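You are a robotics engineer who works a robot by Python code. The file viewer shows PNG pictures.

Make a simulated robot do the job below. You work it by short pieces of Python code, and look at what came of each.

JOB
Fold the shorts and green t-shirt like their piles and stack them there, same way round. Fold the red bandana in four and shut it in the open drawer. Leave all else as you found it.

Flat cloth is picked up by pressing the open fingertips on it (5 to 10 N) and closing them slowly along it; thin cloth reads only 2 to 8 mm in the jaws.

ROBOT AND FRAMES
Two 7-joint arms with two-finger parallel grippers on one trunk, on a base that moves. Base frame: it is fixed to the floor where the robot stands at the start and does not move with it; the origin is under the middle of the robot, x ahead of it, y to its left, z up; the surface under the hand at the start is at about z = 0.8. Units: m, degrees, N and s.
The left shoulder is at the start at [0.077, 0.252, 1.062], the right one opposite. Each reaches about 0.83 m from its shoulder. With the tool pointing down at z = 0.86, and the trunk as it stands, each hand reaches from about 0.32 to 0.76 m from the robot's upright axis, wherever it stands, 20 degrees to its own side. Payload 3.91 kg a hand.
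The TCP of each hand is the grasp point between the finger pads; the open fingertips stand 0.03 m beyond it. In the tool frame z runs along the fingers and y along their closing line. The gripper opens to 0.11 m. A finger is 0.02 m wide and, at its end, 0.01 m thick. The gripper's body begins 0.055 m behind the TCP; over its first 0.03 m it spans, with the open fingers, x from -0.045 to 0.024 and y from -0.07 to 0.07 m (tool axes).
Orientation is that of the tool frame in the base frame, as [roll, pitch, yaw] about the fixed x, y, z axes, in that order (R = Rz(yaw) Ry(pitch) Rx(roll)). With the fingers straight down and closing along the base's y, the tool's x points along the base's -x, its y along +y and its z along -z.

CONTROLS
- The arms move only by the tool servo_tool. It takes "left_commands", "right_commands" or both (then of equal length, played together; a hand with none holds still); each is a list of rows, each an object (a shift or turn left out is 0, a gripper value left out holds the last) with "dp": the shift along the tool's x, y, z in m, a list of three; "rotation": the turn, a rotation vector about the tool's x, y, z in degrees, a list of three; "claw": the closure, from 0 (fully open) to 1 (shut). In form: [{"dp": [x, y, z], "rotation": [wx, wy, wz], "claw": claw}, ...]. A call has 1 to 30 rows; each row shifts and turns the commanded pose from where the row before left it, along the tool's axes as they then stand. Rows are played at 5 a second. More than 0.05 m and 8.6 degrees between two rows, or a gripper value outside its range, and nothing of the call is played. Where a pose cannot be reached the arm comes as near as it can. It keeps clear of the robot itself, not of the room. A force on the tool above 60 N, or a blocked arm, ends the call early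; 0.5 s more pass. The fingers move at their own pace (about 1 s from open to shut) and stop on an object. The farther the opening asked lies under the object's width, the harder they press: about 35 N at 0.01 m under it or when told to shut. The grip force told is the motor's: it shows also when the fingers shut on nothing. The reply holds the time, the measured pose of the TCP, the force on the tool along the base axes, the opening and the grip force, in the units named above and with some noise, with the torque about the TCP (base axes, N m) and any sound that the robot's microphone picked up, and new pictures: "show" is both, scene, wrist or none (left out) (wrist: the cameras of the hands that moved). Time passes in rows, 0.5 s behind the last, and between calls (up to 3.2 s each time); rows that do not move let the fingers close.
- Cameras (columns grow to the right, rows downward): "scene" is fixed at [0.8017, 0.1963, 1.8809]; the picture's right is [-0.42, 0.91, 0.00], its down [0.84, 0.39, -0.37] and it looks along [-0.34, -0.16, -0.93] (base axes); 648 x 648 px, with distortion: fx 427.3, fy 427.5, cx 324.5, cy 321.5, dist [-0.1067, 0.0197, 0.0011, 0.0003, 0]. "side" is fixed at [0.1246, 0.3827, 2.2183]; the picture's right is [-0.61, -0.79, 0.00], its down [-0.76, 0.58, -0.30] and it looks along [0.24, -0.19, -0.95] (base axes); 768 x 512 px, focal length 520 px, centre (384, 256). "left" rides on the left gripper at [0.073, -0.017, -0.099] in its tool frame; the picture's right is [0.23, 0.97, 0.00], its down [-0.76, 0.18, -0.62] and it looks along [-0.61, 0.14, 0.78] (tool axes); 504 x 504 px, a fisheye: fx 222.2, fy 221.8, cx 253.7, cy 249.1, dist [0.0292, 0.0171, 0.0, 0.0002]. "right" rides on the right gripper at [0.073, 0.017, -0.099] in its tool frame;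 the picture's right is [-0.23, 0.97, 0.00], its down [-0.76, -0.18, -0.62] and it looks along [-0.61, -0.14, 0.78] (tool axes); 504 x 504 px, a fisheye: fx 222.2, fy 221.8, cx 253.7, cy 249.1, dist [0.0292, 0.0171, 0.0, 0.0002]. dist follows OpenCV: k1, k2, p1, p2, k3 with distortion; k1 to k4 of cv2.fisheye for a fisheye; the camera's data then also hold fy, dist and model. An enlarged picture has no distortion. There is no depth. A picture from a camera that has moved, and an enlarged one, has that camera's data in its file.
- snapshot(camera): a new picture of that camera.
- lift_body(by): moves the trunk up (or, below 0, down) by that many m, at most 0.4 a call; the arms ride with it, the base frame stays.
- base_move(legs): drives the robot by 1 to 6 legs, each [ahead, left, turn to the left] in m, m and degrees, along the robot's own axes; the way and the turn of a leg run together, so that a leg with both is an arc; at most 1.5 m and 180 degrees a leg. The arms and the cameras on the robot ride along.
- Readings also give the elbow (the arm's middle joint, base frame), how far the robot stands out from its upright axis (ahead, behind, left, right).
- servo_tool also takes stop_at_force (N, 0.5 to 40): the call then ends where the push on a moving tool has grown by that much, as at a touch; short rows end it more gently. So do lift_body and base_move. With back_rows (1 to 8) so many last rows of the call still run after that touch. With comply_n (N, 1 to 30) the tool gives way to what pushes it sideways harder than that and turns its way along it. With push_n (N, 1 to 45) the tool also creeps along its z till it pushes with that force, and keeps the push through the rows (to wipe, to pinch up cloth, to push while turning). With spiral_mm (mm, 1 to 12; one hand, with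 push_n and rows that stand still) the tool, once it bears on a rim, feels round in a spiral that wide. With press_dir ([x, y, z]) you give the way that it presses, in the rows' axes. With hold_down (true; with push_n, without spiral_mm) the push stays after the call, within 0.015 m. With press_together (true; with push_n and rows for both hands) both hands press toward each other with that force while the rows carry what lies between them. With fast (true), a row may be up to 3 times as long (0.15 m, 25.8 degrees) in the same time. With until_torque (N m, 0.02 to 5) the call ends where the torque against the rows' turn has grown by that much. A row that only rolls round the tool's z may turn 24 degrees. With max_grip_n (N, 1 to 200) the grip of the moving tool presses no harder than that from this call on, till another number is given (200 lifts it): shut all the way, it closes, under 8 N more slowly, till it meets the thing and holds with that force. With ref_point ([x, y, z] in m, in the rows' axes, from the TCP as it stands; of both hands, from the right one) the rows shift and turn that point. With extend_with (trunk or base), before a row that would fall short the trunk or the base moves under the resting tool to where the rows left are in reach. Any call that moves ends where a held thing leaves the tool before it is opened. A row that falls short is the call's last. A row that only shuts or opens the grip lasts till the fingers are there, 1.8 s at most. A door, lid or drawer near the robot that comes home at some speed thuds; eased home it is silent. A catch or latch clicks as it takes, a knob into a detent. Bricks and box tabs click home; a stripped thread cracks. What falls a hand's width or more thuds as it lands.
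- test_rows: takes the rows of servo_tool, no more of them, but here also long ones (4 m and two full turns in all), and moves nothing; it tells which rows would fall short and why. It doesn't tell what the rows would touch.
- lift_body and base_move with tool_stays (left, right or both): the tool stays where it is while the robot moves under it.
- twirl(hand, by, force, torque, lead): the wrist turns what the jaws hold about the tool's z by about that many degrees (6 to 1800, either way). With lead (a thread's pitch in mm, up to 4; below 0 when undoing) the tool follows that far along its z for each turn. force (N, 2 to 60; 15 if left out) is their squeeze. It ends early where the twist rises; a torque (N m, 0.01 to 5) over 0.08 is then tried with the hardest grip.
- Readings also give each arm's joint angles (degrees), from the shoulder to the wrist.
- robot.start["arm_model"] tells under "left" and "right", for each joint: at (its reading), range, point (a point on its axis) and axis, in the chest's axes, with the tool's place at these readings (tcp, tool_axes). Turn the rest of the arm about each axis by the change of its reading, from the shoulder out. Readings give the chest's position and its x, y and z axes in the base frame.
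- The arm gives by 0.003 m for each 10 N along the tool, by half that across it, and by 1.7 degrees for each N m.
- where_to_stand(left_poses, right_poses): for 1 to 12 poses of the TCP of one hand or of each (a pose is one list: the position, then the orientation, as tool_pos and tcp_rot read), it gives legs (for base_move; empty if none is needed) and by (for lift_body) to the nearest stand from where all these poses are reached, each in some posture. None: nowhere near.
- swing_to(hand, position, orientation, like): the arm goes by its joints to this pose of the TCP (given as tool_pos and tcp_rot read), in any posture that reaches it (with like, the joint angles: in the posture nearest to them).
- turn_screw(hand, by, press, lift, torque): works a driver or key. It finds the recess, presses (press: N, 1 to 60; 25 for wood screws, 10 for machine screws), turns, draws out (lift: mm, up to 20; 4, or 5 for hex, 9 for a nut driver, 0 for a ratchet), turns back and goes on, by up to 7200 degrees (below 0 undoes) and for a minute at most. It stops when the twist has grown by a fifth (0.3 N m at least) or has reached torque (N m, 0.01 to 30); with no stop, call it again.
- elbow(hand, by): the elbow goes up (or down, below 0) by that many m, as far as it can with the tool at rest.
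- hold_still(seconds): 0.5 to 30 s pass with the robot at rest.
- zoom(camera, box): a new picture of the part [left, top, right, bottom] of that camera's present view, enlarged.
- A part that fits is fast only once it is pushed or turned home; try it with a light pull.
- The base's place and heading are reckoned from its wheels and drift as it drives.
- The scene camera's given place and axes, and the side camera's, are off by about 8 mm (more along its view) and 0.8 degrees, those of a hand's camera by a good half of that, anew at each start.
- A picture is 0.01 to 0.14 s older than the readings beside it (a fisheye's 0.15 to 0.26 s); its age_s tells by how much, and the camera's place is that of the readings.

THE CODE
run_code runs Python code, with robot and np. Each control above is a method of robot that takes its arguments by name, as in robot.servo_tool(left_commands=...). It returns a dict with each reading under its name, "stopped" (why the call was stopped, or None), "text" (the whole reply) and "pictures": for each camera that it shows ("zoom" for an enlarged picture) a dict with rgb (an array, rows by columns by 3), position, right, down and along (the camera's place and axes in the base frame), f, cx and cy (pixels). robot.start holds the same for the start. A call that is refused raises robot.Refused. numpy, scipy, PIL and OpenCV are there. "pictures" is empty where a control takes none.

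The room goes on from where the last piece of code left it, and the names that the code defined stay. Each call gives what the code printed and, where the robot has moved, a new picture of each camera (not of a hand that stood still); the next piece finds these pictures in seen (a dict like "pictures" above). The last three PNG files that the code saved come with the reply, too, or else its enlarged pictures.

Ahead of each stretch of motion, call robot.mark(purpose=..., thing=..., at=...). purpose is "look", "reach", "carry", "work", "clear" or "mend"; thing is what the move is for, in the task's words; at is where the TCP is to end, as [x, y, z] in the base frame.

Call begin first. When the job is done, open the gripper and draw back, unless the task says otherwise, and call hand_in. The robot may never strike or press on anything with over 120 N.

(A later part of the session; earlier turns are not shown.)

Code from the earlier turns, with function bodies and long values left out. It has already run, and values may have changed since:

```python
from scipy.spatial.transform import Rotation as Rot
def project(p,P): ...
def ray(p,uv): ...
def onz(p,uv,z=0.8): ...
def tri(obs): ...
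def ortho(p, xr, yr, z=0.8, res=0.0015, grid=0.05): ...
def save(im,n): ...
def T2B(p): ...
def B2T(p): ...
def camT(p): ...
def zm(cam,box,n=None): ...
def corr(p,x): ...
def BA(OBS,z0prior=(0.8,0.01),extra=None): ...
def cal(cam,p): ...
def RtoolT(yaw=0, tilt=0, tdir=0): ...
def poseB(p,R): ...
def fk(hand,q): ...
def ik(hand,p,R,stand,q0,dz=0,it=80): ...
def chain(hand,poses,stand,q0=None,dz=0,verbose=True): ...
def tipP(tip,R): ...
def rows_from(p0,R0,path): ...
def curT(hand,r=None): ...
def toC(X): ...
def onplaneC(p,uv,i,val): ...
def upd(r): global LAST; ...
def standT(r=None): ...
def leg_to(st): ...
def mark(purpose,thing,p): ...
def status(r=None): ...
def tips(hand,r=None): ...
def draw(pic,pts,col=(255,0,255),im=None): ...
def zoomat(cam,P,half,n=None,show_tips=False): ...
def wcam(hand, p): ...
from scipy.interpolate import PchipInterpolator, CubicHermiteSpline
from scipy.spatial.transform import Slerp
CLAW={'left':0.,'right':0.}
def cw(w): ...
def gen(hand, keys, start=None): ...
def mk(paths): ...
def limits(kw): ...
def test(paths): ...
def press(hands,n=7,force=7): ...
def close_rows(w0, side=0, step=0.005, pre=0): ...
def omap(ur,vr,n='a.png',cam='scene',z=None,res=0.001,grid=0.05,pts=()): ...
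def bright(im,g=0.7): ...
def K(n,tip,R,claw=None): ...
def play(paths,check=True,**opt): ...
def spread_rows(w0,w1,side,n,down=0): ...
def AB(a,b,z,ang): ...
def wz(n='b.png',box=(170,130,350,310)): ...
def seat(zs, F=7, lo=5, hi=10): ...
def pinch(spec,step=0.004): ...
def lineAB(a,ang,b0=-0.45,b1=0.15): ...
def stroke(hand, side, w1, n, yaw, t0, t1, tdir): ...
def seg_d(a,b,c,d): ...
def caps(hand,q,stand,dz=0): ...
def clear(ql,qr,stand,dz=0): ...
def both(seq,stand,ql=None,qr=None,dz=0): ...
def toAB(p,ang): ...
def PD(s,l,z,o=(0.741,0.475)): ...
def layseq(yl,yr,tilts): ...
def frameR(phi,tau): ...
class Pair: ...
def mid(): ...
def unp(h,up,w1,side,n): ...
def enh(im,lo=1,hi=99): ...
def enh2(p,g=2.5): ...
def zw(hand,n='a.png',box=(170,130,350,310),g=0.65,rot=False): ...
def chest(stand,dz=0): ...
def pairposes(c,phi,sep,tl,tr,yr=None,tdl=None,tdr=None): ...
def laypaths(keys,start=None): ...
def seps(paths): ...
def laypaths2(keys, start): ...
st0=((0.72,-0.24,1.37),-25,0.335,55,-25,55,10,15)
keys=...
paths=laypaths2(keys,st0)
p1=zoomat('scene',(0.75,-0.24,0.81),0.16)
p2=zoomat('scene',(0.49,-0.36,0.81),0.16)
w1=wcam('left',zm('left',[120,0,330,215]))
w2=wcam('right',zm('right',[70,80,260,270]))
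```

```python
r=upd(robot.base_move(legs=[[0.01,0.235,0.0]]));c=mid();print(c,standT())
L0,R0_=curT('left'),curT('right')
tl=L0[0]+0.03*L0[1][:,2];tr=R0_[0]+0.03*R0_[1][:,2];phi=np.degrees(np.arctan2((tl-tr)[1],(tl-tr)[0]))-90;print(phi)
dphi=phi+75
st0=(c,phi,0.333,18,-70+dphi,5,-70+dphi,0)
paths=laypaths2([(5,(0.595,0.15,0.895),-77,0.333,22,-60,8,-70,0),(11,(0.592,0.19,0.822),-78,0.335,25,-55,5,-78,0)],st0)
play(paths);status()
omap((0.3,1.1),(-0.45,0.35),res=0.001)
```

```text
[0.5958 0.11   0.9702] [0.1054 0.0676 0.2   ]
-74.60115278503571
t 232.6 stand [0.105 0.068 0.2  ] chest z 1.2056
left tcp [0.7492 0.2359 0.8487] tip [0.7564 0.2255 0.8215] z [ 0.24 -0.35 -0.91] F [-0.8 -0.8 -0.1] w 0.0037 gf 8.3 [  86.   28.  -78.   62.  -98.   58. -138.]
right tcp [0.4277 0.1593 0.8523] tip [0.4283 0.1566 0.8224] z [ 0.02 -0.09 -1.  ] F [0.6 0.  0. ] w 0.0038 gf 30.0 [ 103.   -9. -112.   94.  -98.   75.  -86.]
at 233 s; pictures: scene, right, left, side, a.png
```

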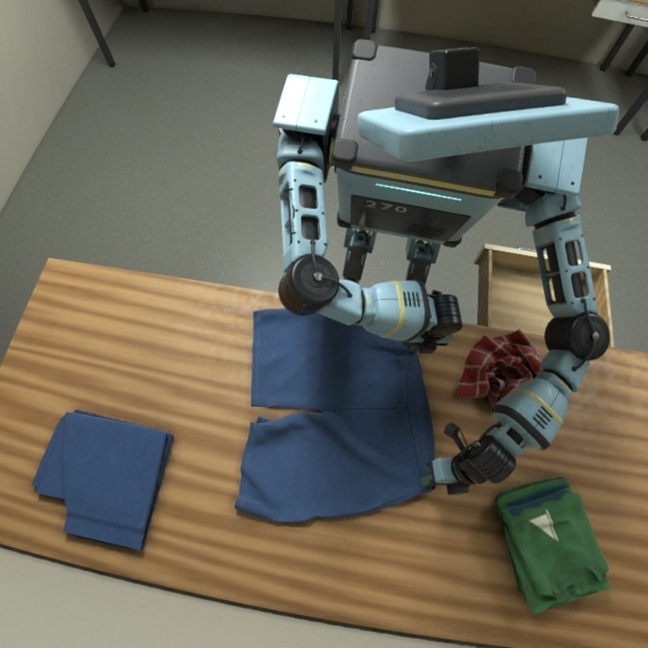

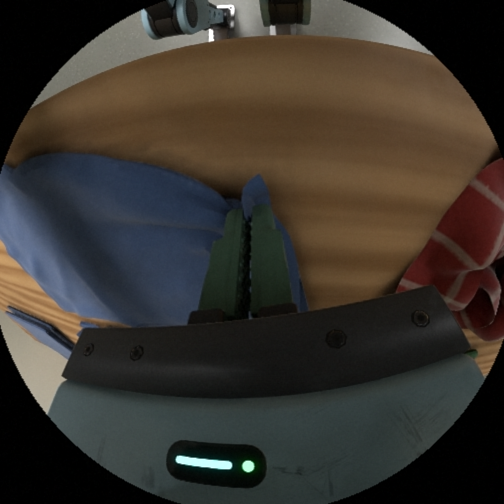

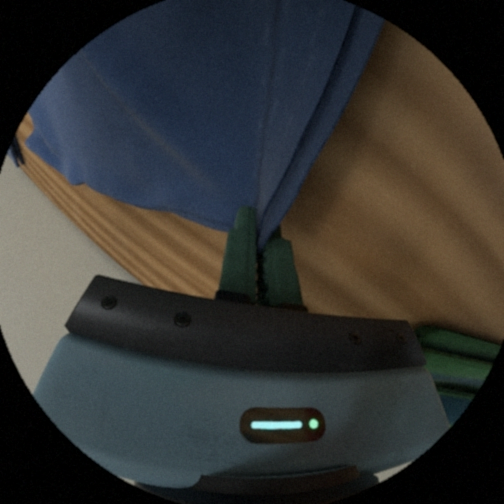

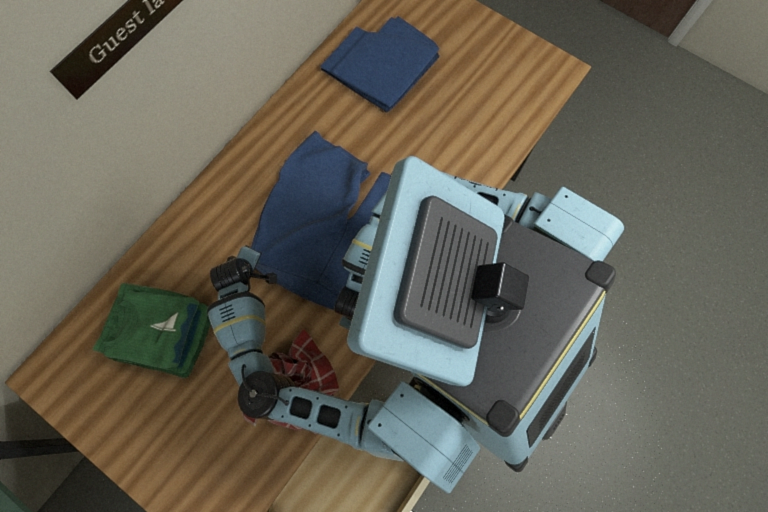

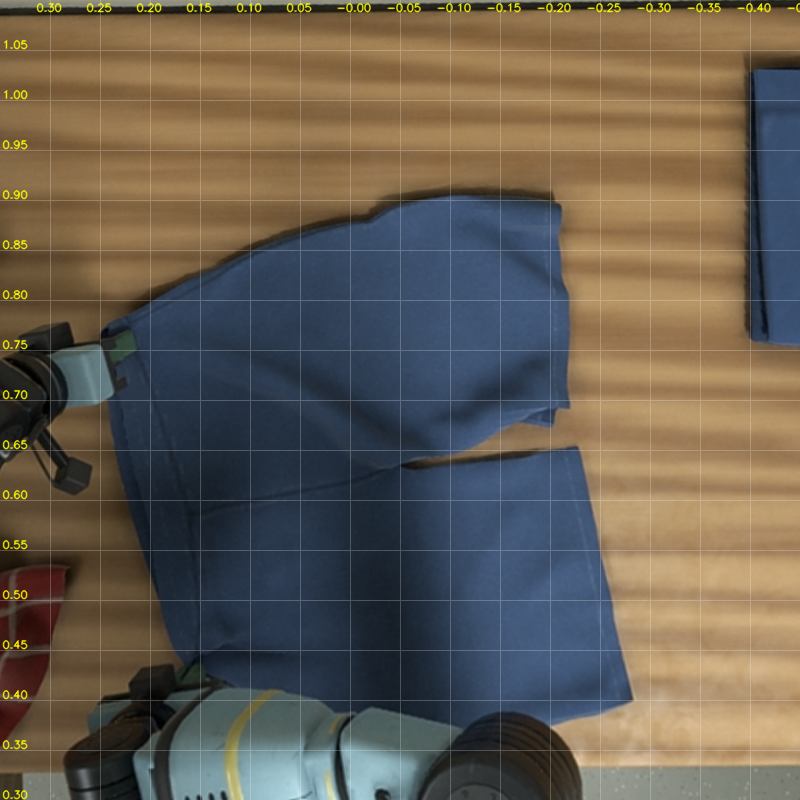

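```python
p1=zoomat('scene',(0.62,0.08,0.81),0.17);p2=zoomat('scene',(0.76,-0.1,0.81),0.17)
save(np.hstack([bright(p1['rgb']),enh2(p1,4)]),'a.png');save(np.hstack([bright(p2['rgb']),enh2(p2,3)]),'b.png')
p3=zoomat('scene',(0.89,-0.55,0.83),0.17);save(np.hstack([bright(p3['rgb']),enh2(p3,6)]),'c.png')
```

```text
at 233 s; pictures: a.png, b.png, c.png
```

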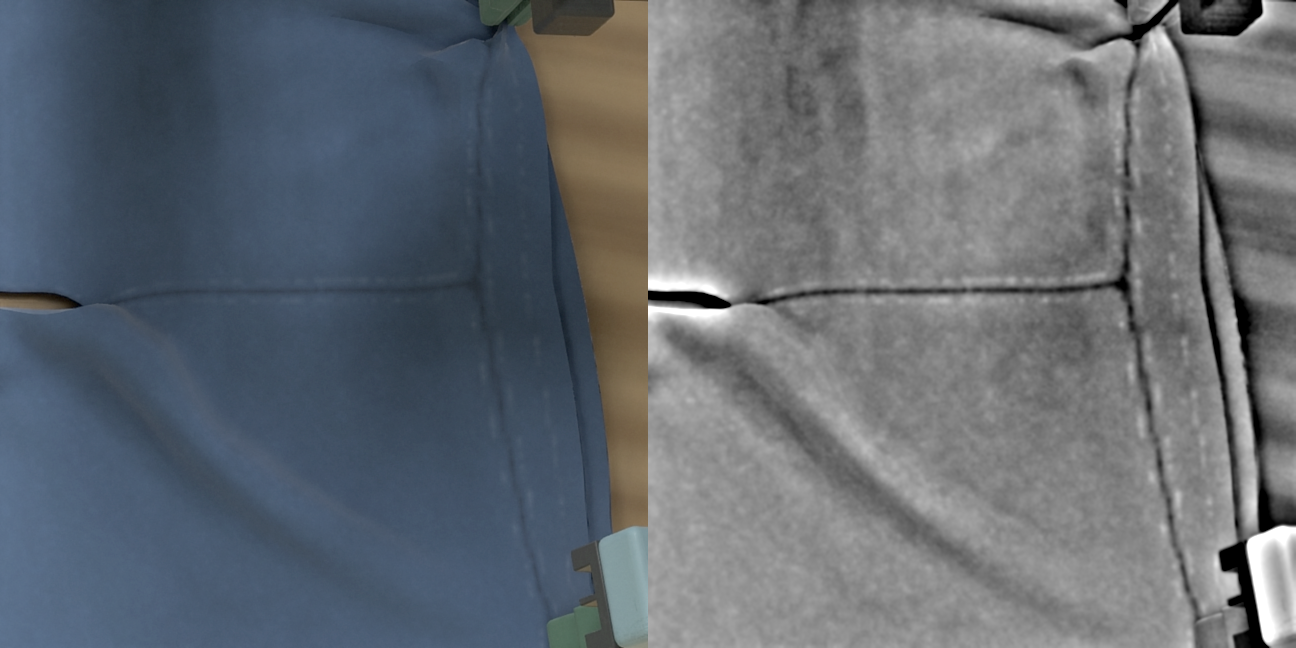

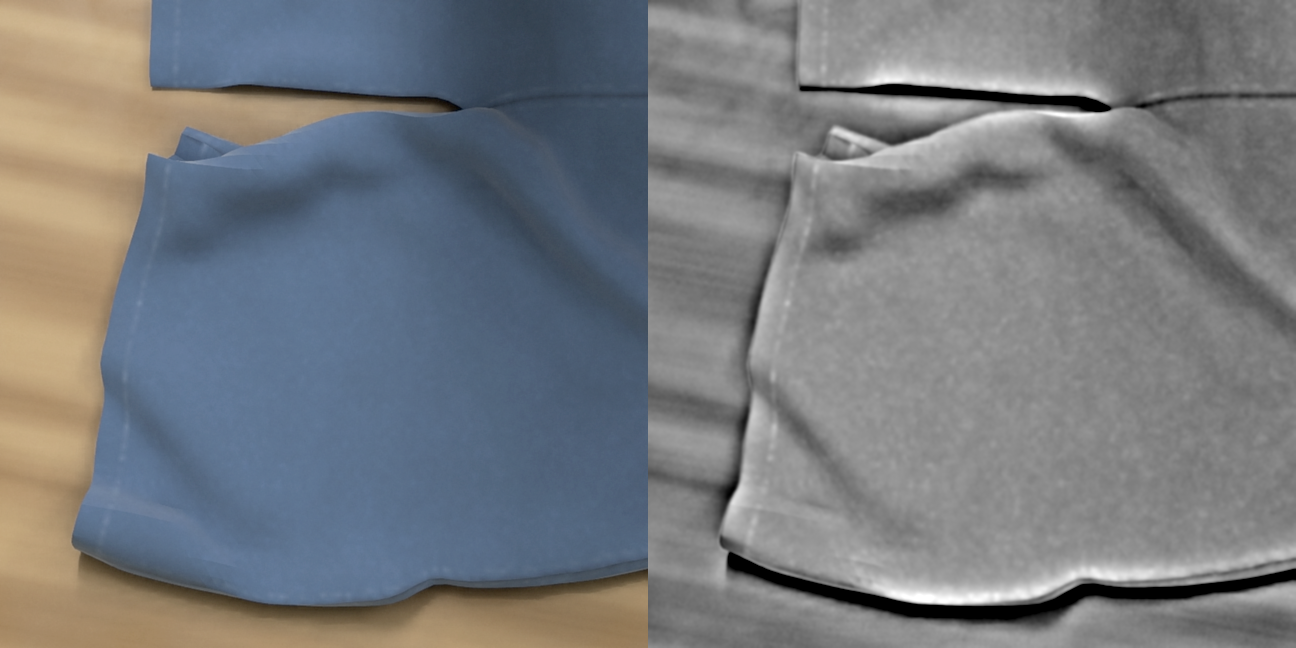

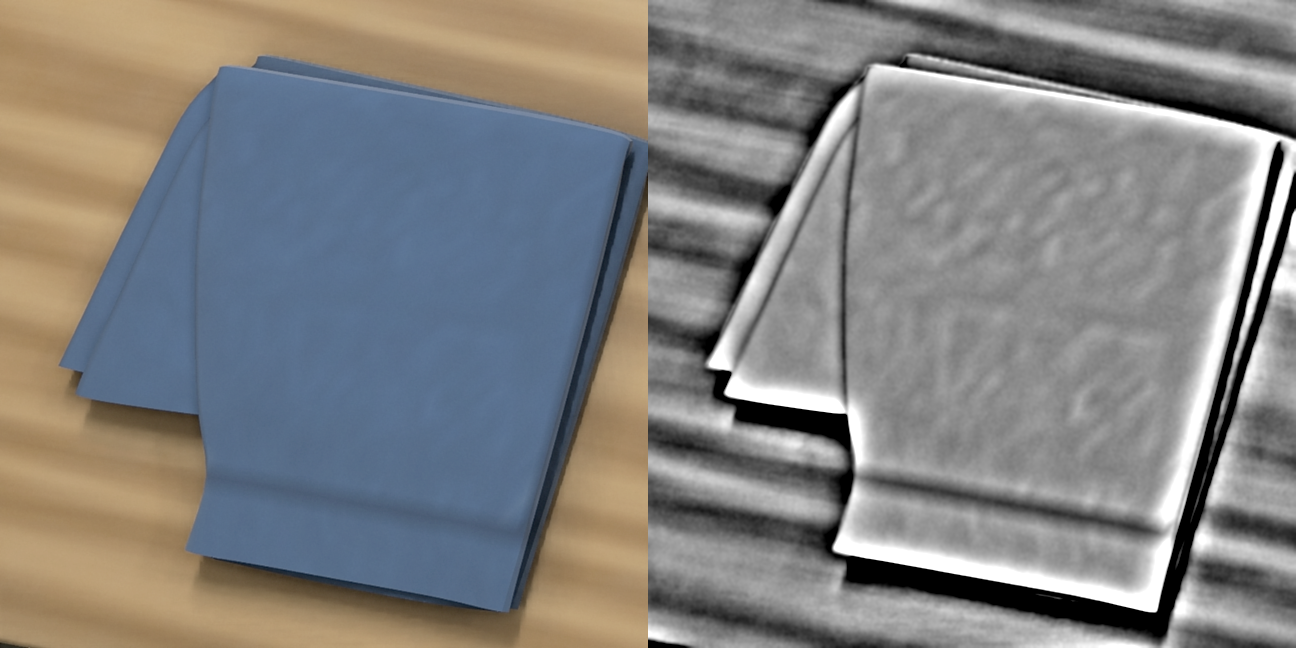

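```python
mark('clear','shorts, waist corners',(0.76,0.26,0.90))
Rl=RtoolT(12,42,-70);Rr=RtoolT(12,0,0)
play({'left':gen('left',[K(4,(0.757,0.228,0.812),Rl)]),'right':gen('right',[K(4,(0.426,0.160,0.811),Rr)])})
seat({'right':0.807},F=3,lo=2,hi=8)
pl,Rl=curT('left');pr,Rr=curT('right')
pL=[(pl,Rl,cw(0.014)),(pl,Rl,cw(0.02))]+gen('left',[(6,pl+AB(0,0.035,0.008,12),Rl,cw(0.03))])
pL=pL[:2]+[(p,R,cw(0.02+0.01*(i+1)/6)) for i,(p,R,c) in enumerate(pL[2:])]
pR=[(pr+Rr[:,1]*(w-0.004)/2,Rr,cw(w)) for w in np.linspace(0.014,0.05,8)]
play({'left':pL,'right':pR});status()
a2=12.5
paths={'left':gen('left',[K(4,(0.752,0.262,0.86),RtoolT(25,30,-70)),K(14,(0.66,0.26,0.88),RtoolT(90+a2),cw(0.04))]),
       'right':gen('right',[K(4,(0.43,0.17,0.86),Rr),K(14,(0.60,-0.08,0.89),RtoolT(-50),cw(0.04))])}
play(paths);status()
omap((0.3,1.0),(-0.35,0.35),res=0.0008)
```

```text
F {'right': 11.0}
F {'right': 5.9}
t 237.2 stand [0.105 0.068 0.2  ] chest z 1.2056
left tcp [0.7427 0.2809 0.8427] tip [0.7497 0.262  0.8205] z [ 0.23 -0.63 -0.74] F [-0.1 -0.8  0.1] w 0.0298 gf 0.0 [  77.   33.  -64.   56.  -78.   57. -163.]
right tcp [0.4206 0.1824 0.8381] tip [0.4207 0.1825 0.8081] z [ 0.  0. -1.] F [ 0.4 -0.1  0.1] w 0.0502 gf 0.3 [ 100.  -10. -112.   93. -101.   70.  -86.]
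Traceback (most recent call last):
  File "code88", line 14, in <module>
    play(paths);status()
    ~~~~^^^^^^^
  File "code28", line 12, in play
    r=upd(robot.servo_tool(**kw,**opt))
          ~~~~~~~~~~~~~~~~^^^^^^^^^^^^
Refused: row 7 steps farther than a row can; nothing moved
at 237 s; pictures: scene, right, left, side
```

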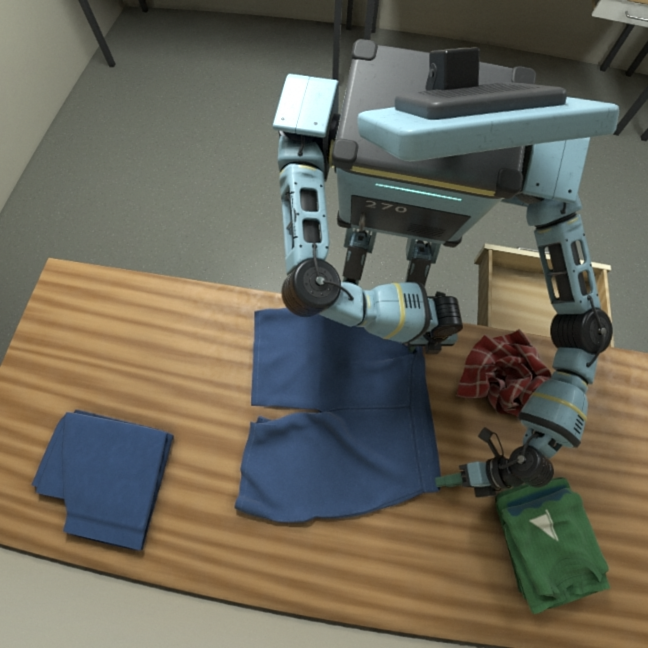

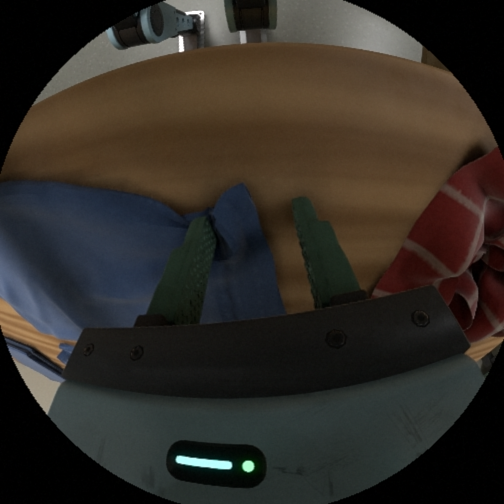

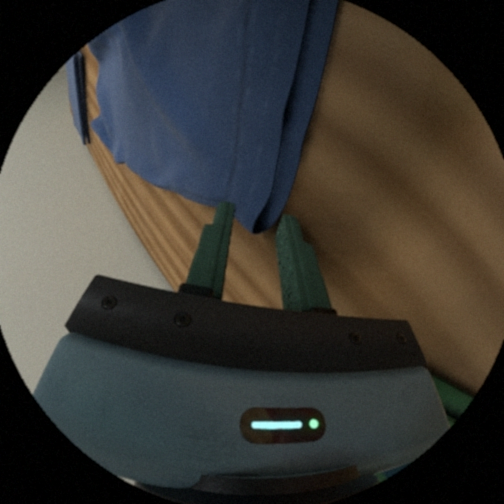

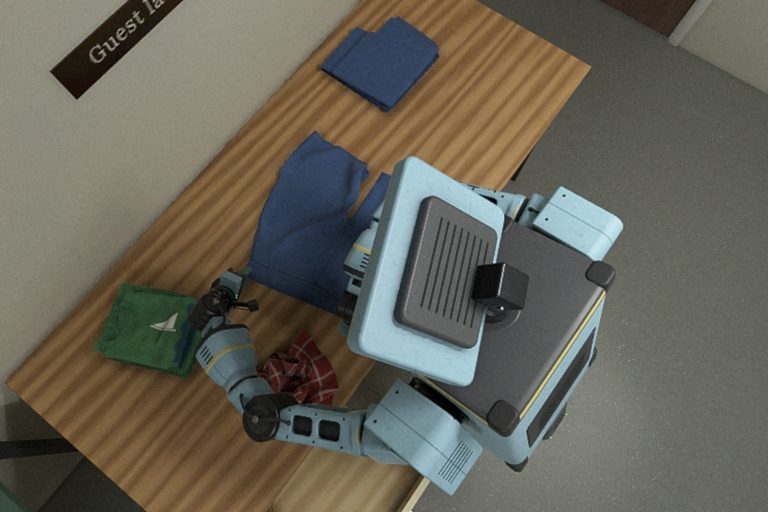

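```python
def resample(h,path,n):
    P=[curT(h)+(CLAW[h],)]+[(p,R,c) for p,R,c in path]
    cl=[CLAW[h]]
    for e in path: cl.append(cl[-1] if e[2] is None else e[2])
    m=len(path);t=np.arange(m+1);tn=np.linspace(0,m,n+1)[1:]
    pos=np.array([e[0] for e in P]);sl=Slerp(t,Rot.from_matrix(np.array([e[1] for e in P])))
    none=all(e[2] is None for e in path)
    return [(np.array([np.interp(x,t,pos[:,i]) for i in range(3)]),sl(min(x,m)).as_matrix(),None if none else float(np.interp(x,t,cl))) for x in tn]
play1=play
def play(paths,check=True,**opt):
    n=max(len(p) for p in paths.values());paths={h:list(p)+[p[-1]]*(n-len(p)) for h,p in paths.items()}
    f=max(max(v[1]/0.048,v[2]/8.3) for v in limits(mk(paths)).values())
    if f>1 and not opt.get('fast'):
        n=int(np.ceil(n*f));paths={h:resample(h,p,n) for h,p in paths.items()}
    k=int(np.ceil(n/30));e=np.linspace(0,n,k+1).astype(int)
    for a,b in zip(e[:-1],e[1:]):
        r=play1({h:p[a:b] for h,p in paths.items()},check,**opt)
        if r['stopped']:break
    return r
mark('reach','shorts, far waist and hem corners',(0.76,0.22,0.835))
paths={'left':gen('left',[K(4,(0.75,0.264,0.86),RtoolT(25,32,-70)),K(15,(0.64,0.28,0.88),RtoolT(90+a2),cw(0.04))]),
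       'right':gen('right',[K(4,(0.425,0.175,0.86),Rr),K(15,(0.64,-0.14,0.89),RtoolT(-60),cw(0.04))])}
play(paths)
r=upd(robot.base_move(legs=[[0.135,-0.03,0.0]]));status()
omap((0.3,1.0),(-0.35,0.35),res=0.0008)
```

```text
t 243.2 stand [0.245 0.028 0.2  ] chest z 1.2048
left tcp [0.7737 0.2508 0.9105] tip [0.7737 0.2509 0.8805] z [ 0.  0. -1.] F [-0.2 -0.4  0.3] w 0.0388 gf 0.1 [  94.   38.  -83.   89. -103.   87.  -27.]
right tcp [ 0.7747 -0.1706  0.9189] tip [ 0.7745 -0.1705  0.8889] z [-0.01  0.   -1.  ] F [ 0.   0.5 -0.2] w 0.041 gf 0.0 [ 111.   36. -107.   89.  -88.   74.  -67.]
at 243 s; pictures: scene, right, left, side, a.png
```

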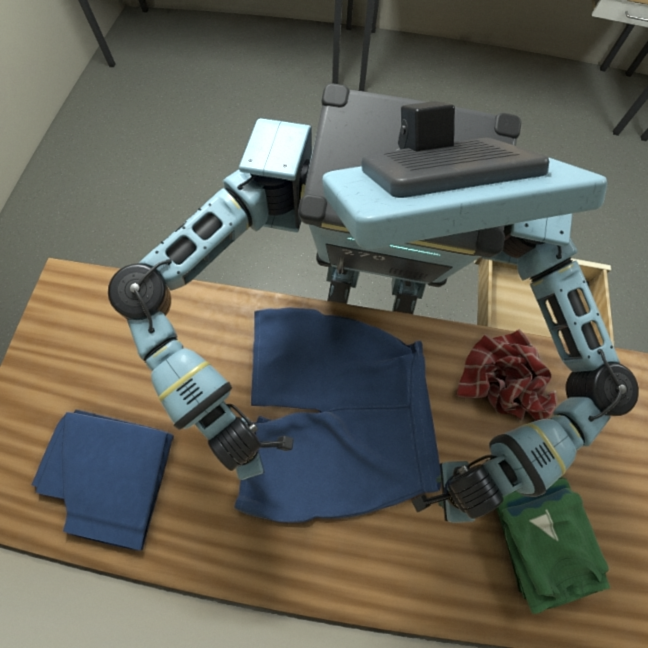

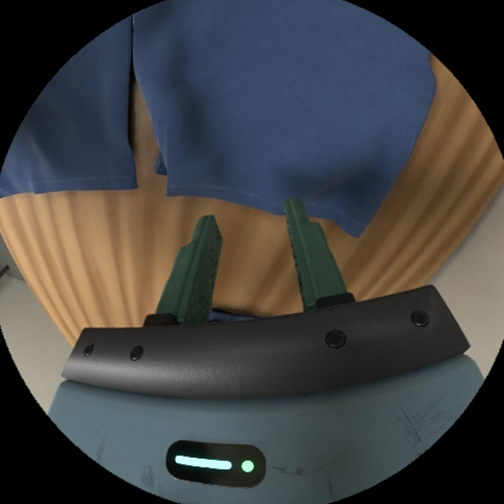

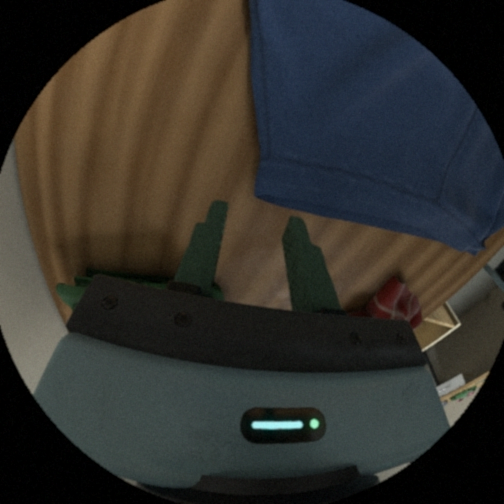

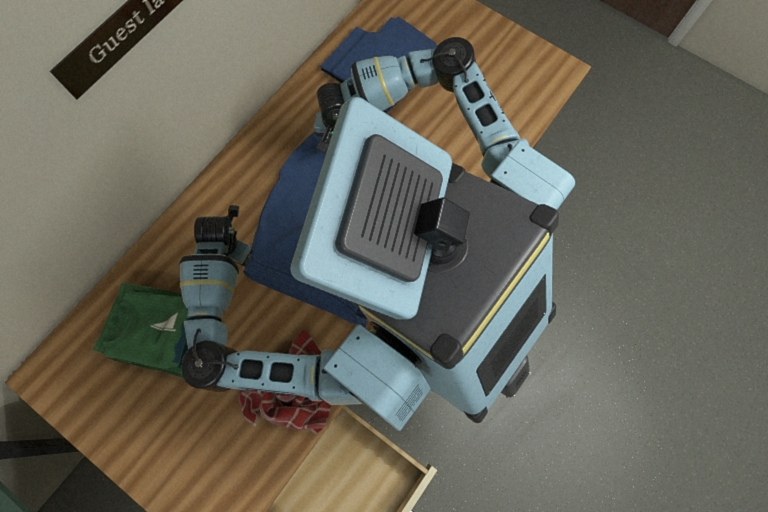

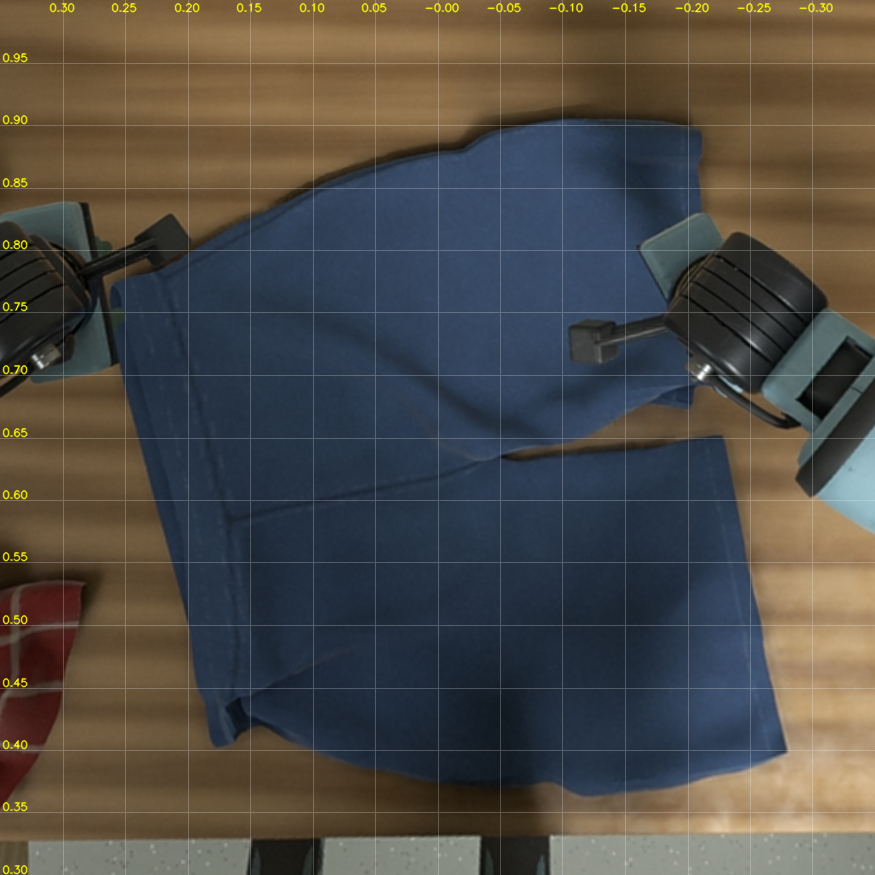

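```python
wl=wcam('left',robot.snapshot(camera='left')['pictures']['left']);wr=wcam('right',robot.snapshot(camera='right')['pictures']['right'])
cL=onz(wl,(255,195),0.81);cR=onz(wr,(360,237),0.815);cI=onz(wr,(136,189),0.806)
print(cL,'vs',(0.773,0.26),cR,'vs',(0.895,-0.21),cI,'vs',(0.652,-0.227))
```

```text
[0.7641 0.2651 0.81  ] vs (0.773, 0.26) [ 0.912  -0.2013  0.815 ] vs (0.895, -0.21) [ 0.6533 -0.2212  0.806 ] vs (0.652, -0.227)
at 243 s; pictures: none, as the robot has not moved
```

```python
oL=np.array([-0.006,0.005,0]);oR=np.array([0.007,0.007,0])
RL=RtoolT(90+a2);RR=RtoolT(-87)
play({'left':gen('left',[K(9,AB(0.779,0.066,0.814,a2)+oL,RL)]),'right':gen('right',[K(6,np.array([0.852,-0.19,0.85])+oR,RR,cw(0.046)),K(10,np.array([0.8625,-0.193,0.815])+oR,RR)])});status();wz(box=(160,130,360,310))
```

```text
t 245.7 stand [0.245 0.029 0.2  ] chest z 1.2046
left tcp [0.7409 0.2377 0.8439] tip [0.7409 0.2378 0.8139] z [ 0.  0. -1.] F [ 0.1 -0.1  0.1] w 0.0388 gf 0.2 [  87.   38.  -86.   93. -109.   81.  -22.]
right tcp [ 0.8696 -0.1862  0.8441] tip [ 0.8696 -0.1863  0.8141] z [ 0. -0. -1.] F [ 0.1  0.4 -0.2] w 0.047 gf 0.1 [ 100.   21. -105.   51.  -86.   70.  -62.]
at 246 s; pictures: scene, right, left, side, b.png
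```

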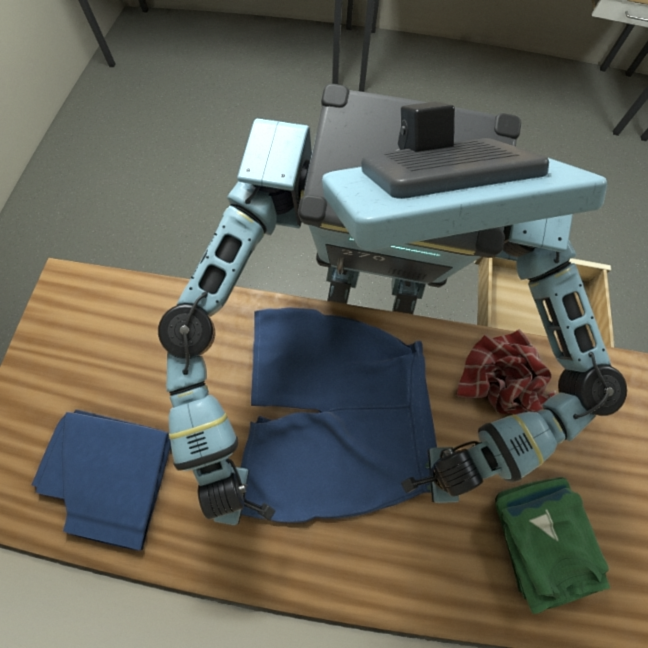

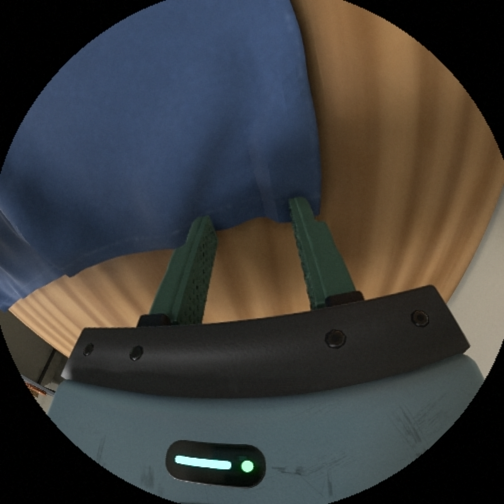

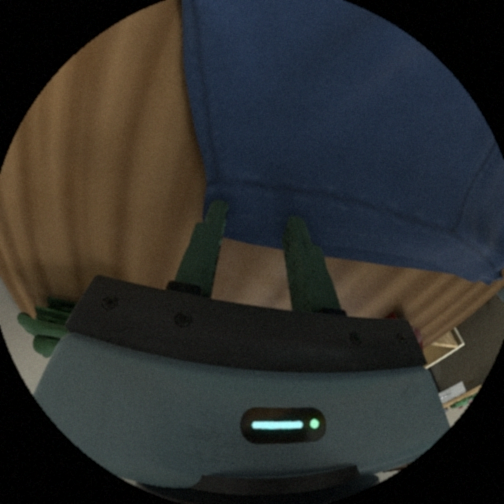

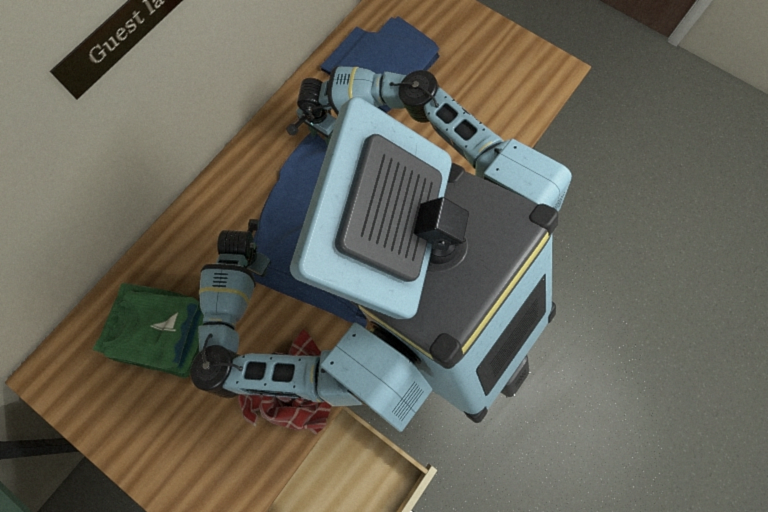

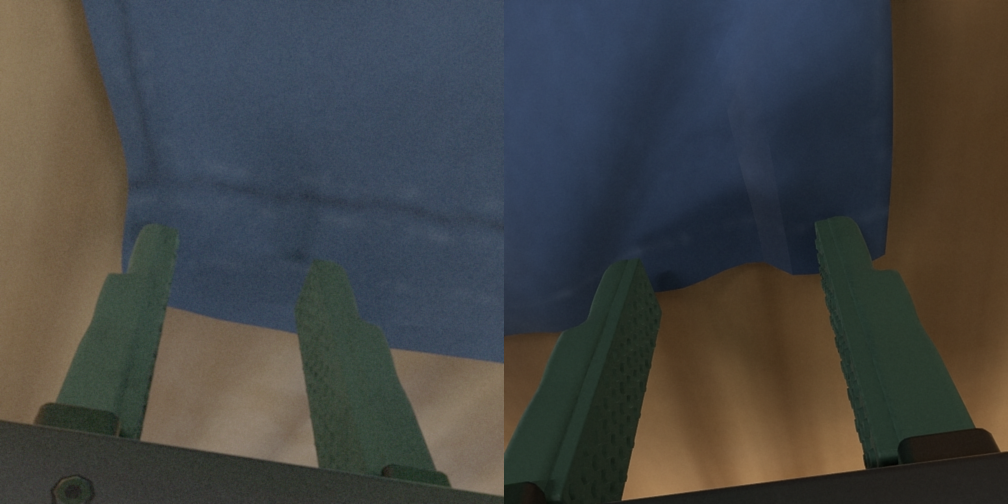

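```python
pl,Rl=curT('left');pr,Rr=curT('right')
play({'left':[(pl+[0,0,-0.003],Rl,None),(pl+[0,0,-0.006],Rl,None)],'right':[(pr+[0,0.005,-0.001],Rr,None),(pr+[0,0.007,-0.006],Rr,None)]})
seat({'left':0.8025,'right':0.8035},F=8,lo=5.5,hi=11);pinch({'left':1,'right':-1},0.005);status();wz(box=(160,130,360,310))
```

```text
F {'left': 3.2, 'right': 4.4}
F {'left': 7.2, 'right': 6.4}
t 250.0 stand [0.245 0.028 0.2  ] chest z 1.2046
left tcp [0.7254 0.2335 0.8322] tip [0.7256 0.2335 0.8022] z [ 0.01  0.   -1.  ] F [ 2.1 -0.   7.5] w 0.0079 gf 32.9 [  85.   39.  -86.   96. -111.   80.  -20.]
right tcp [ 0.8498 -0.1792  0.8325] tip [ 0.8499 -0.1792  0.8025] z [ 0. -0. -1.] F [2.1 0.8 5.9] w 0.0031 gf 26.3 [ 100.   23. -106.   58.  -88.   68.  -58.]
at 250 s; pictures: scene, right, left, side, b.png
```

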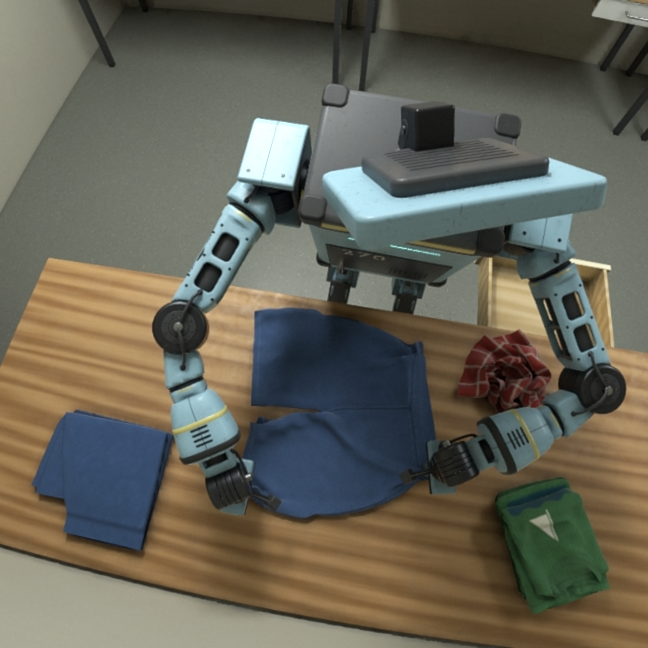

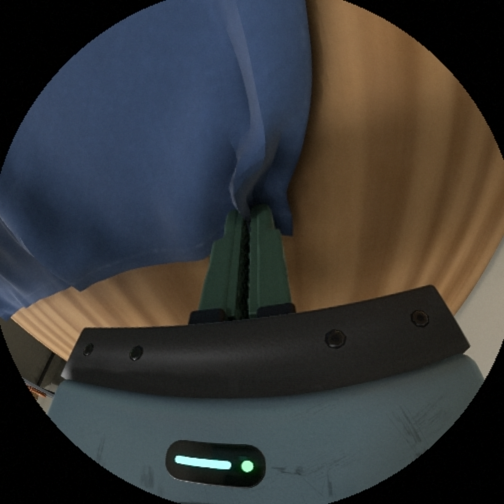

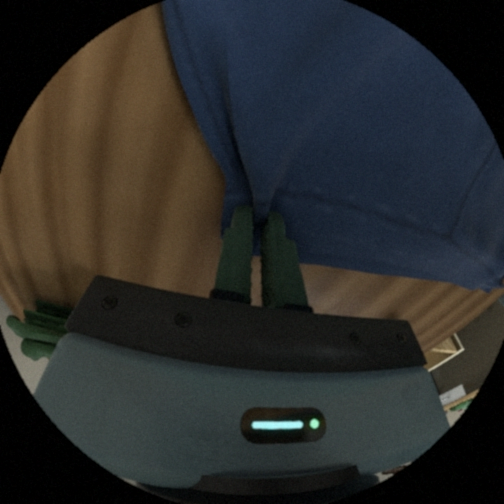

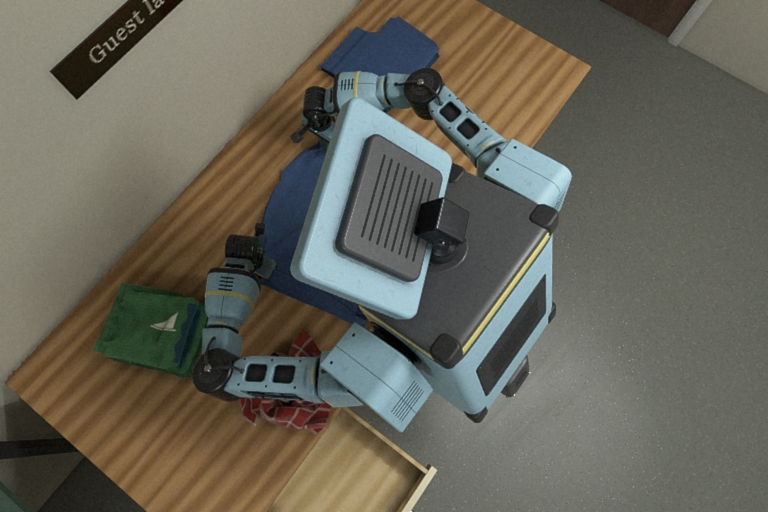

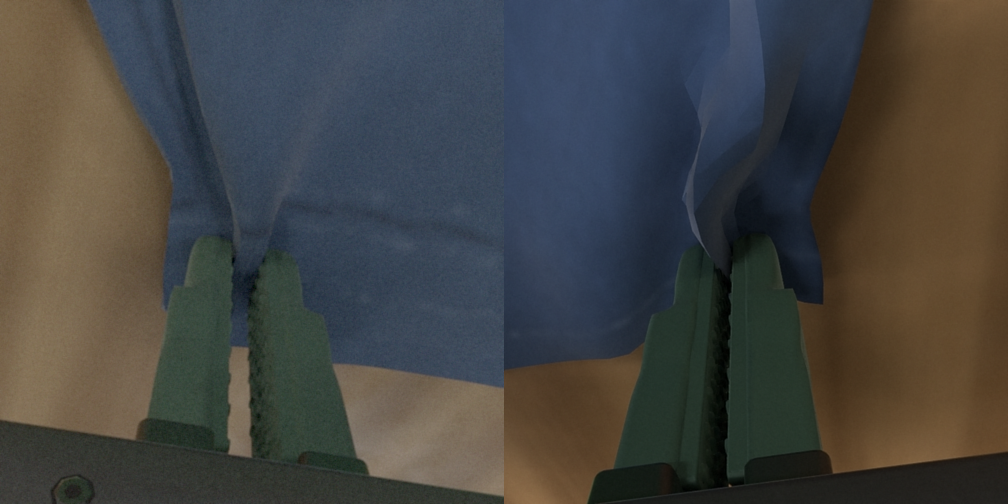

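```python
mark('work','shorts, fold leg onto leg',(0.47,0.17,0.85))
RR2=RtoolT(-78)
play({'left':gen('left',[K(3,AB(0.745,0.066,0.826,a2)+oL,RL),K(13,AB(0.628,0.066,0.935,a2)+oL,RL)]),
      'right':gen('right',[K(3,AB(0.770,-0.362,0.838,a2)+oR,RR),K(13,AB(0.625,-0.350,1.02,a2)+oR,RR2)])})
r=upd(robot.base_move(legs=[[-0.14,-0.02,0.0]],tool_stays='both'));status()
omap((0.3,1.0),(-0.35,0.35),res=0.001)
```

```text
t 256.8 stand [0.097 0.01  0.2  ] chest z 1.2044
left tcp [0.5894 0.2051 0.9619] tip [0.5891 0.2052 0.9319] z [-0.01  0.   -1.  ] F [ 0.2 -0.9 -0.4] w 0.0068 gf 28.5 [  96.   40.  -79.  101. -100.   94.  -18.]
right tcp [ 0.6891 -0.2007  1.0469] tip [ 0.6891 -0.2008  1.0169] z [ 0. -0. -1.] F [-0.   0.7 -1.1] w 0.0031 gf 26.6 [ 121.   31. -101.   75.  -80.   87.  -59.]
at 257 s; pictures: scene, right, left, side, a.png
```

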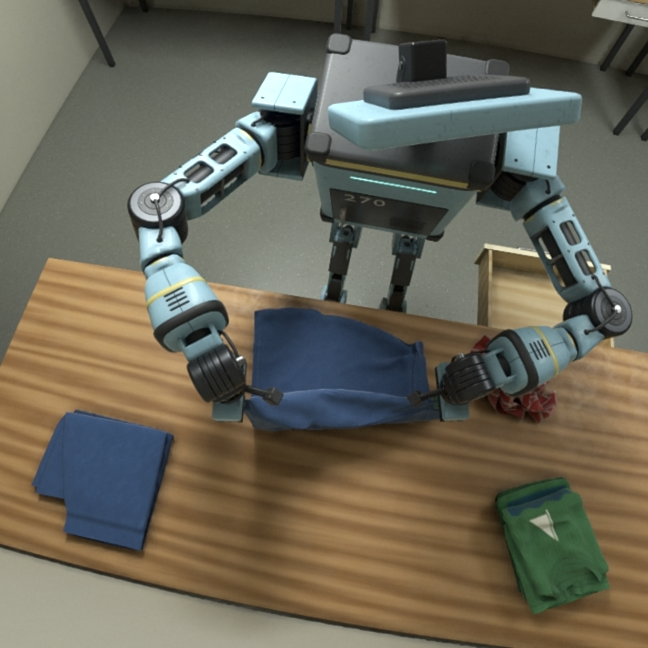

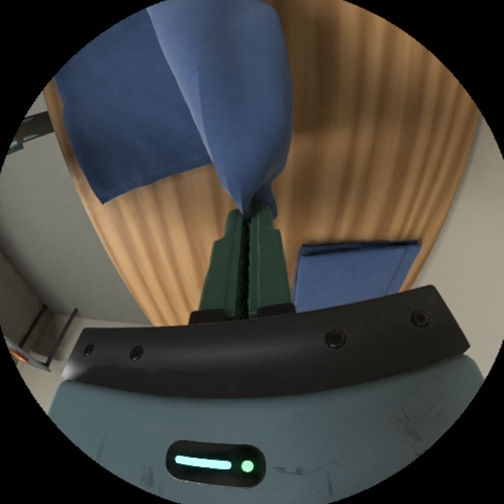

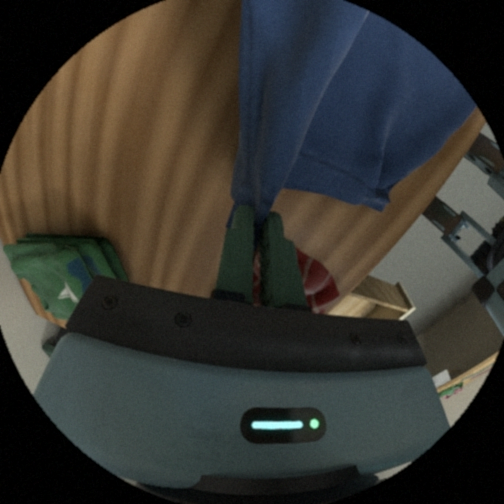

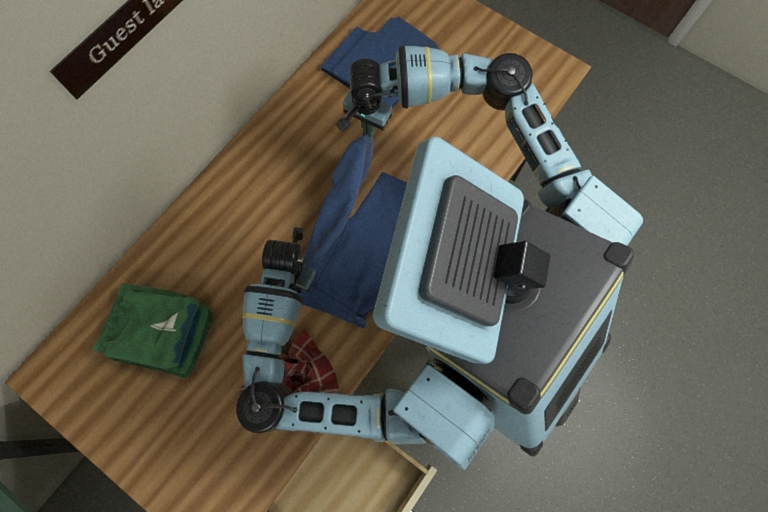

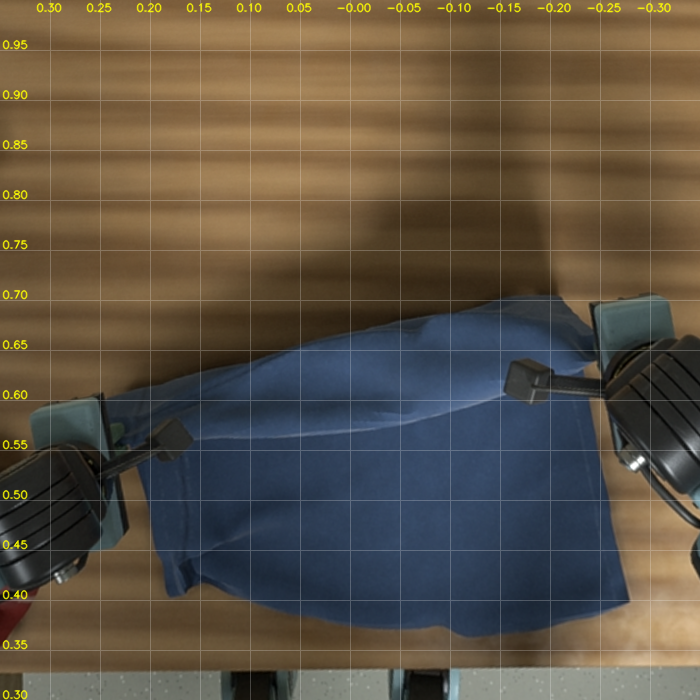

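```python
RL3=RtoolT(90+a2,15,a2);RR3=RtoolT(-77.5,18,a2)
play({'left':gen('left',[K(5,AB(0.575,0.066,0.912,a2)+oL,RtoolT(90+a2,8,a2)),K(13,AB(0.498,0.066,0.824,a2)+oL,RL3)]),
      'right':gen('right',[K(5,AB(0.545,-0.346,0.975,a2)+oR,RtoolT(-77.5,9,a2)),K(13,AB(0.412,-0.344,0.824,a2)+oR,RR3)])});status()
omap((0.3,0.8),(-0.35,0.35),res=0.0008,pts=lineAB(0.612,a2,-0.36,0.09))
```

```text
t 260.6 stand [0.097 0.01  0.2  ] chest z 1.2033
left tcp [0.4583 0.1752 0.8537] tip [0.4658 0.1767 0.8247] z [ 0.25  0.05 -0.97] F [ 0.5 -0.4  0.4] w 0.007 gf 29.7 [  81.   43.  -92.  130. -135.   90.   11.]
right tcp [ 0.4738 -0.2415  0.8521] tip [ 0.4829 -0.2394  0.8236] z [ 0.3   0.07 -0.95] F [0.3 0.4 0. ] w 0.0031 gf 26.2 [ 102.   62. -117.  132. -135.   61.  -18.]
at 261 s; pictures: scene, right, left, side, a.png
```

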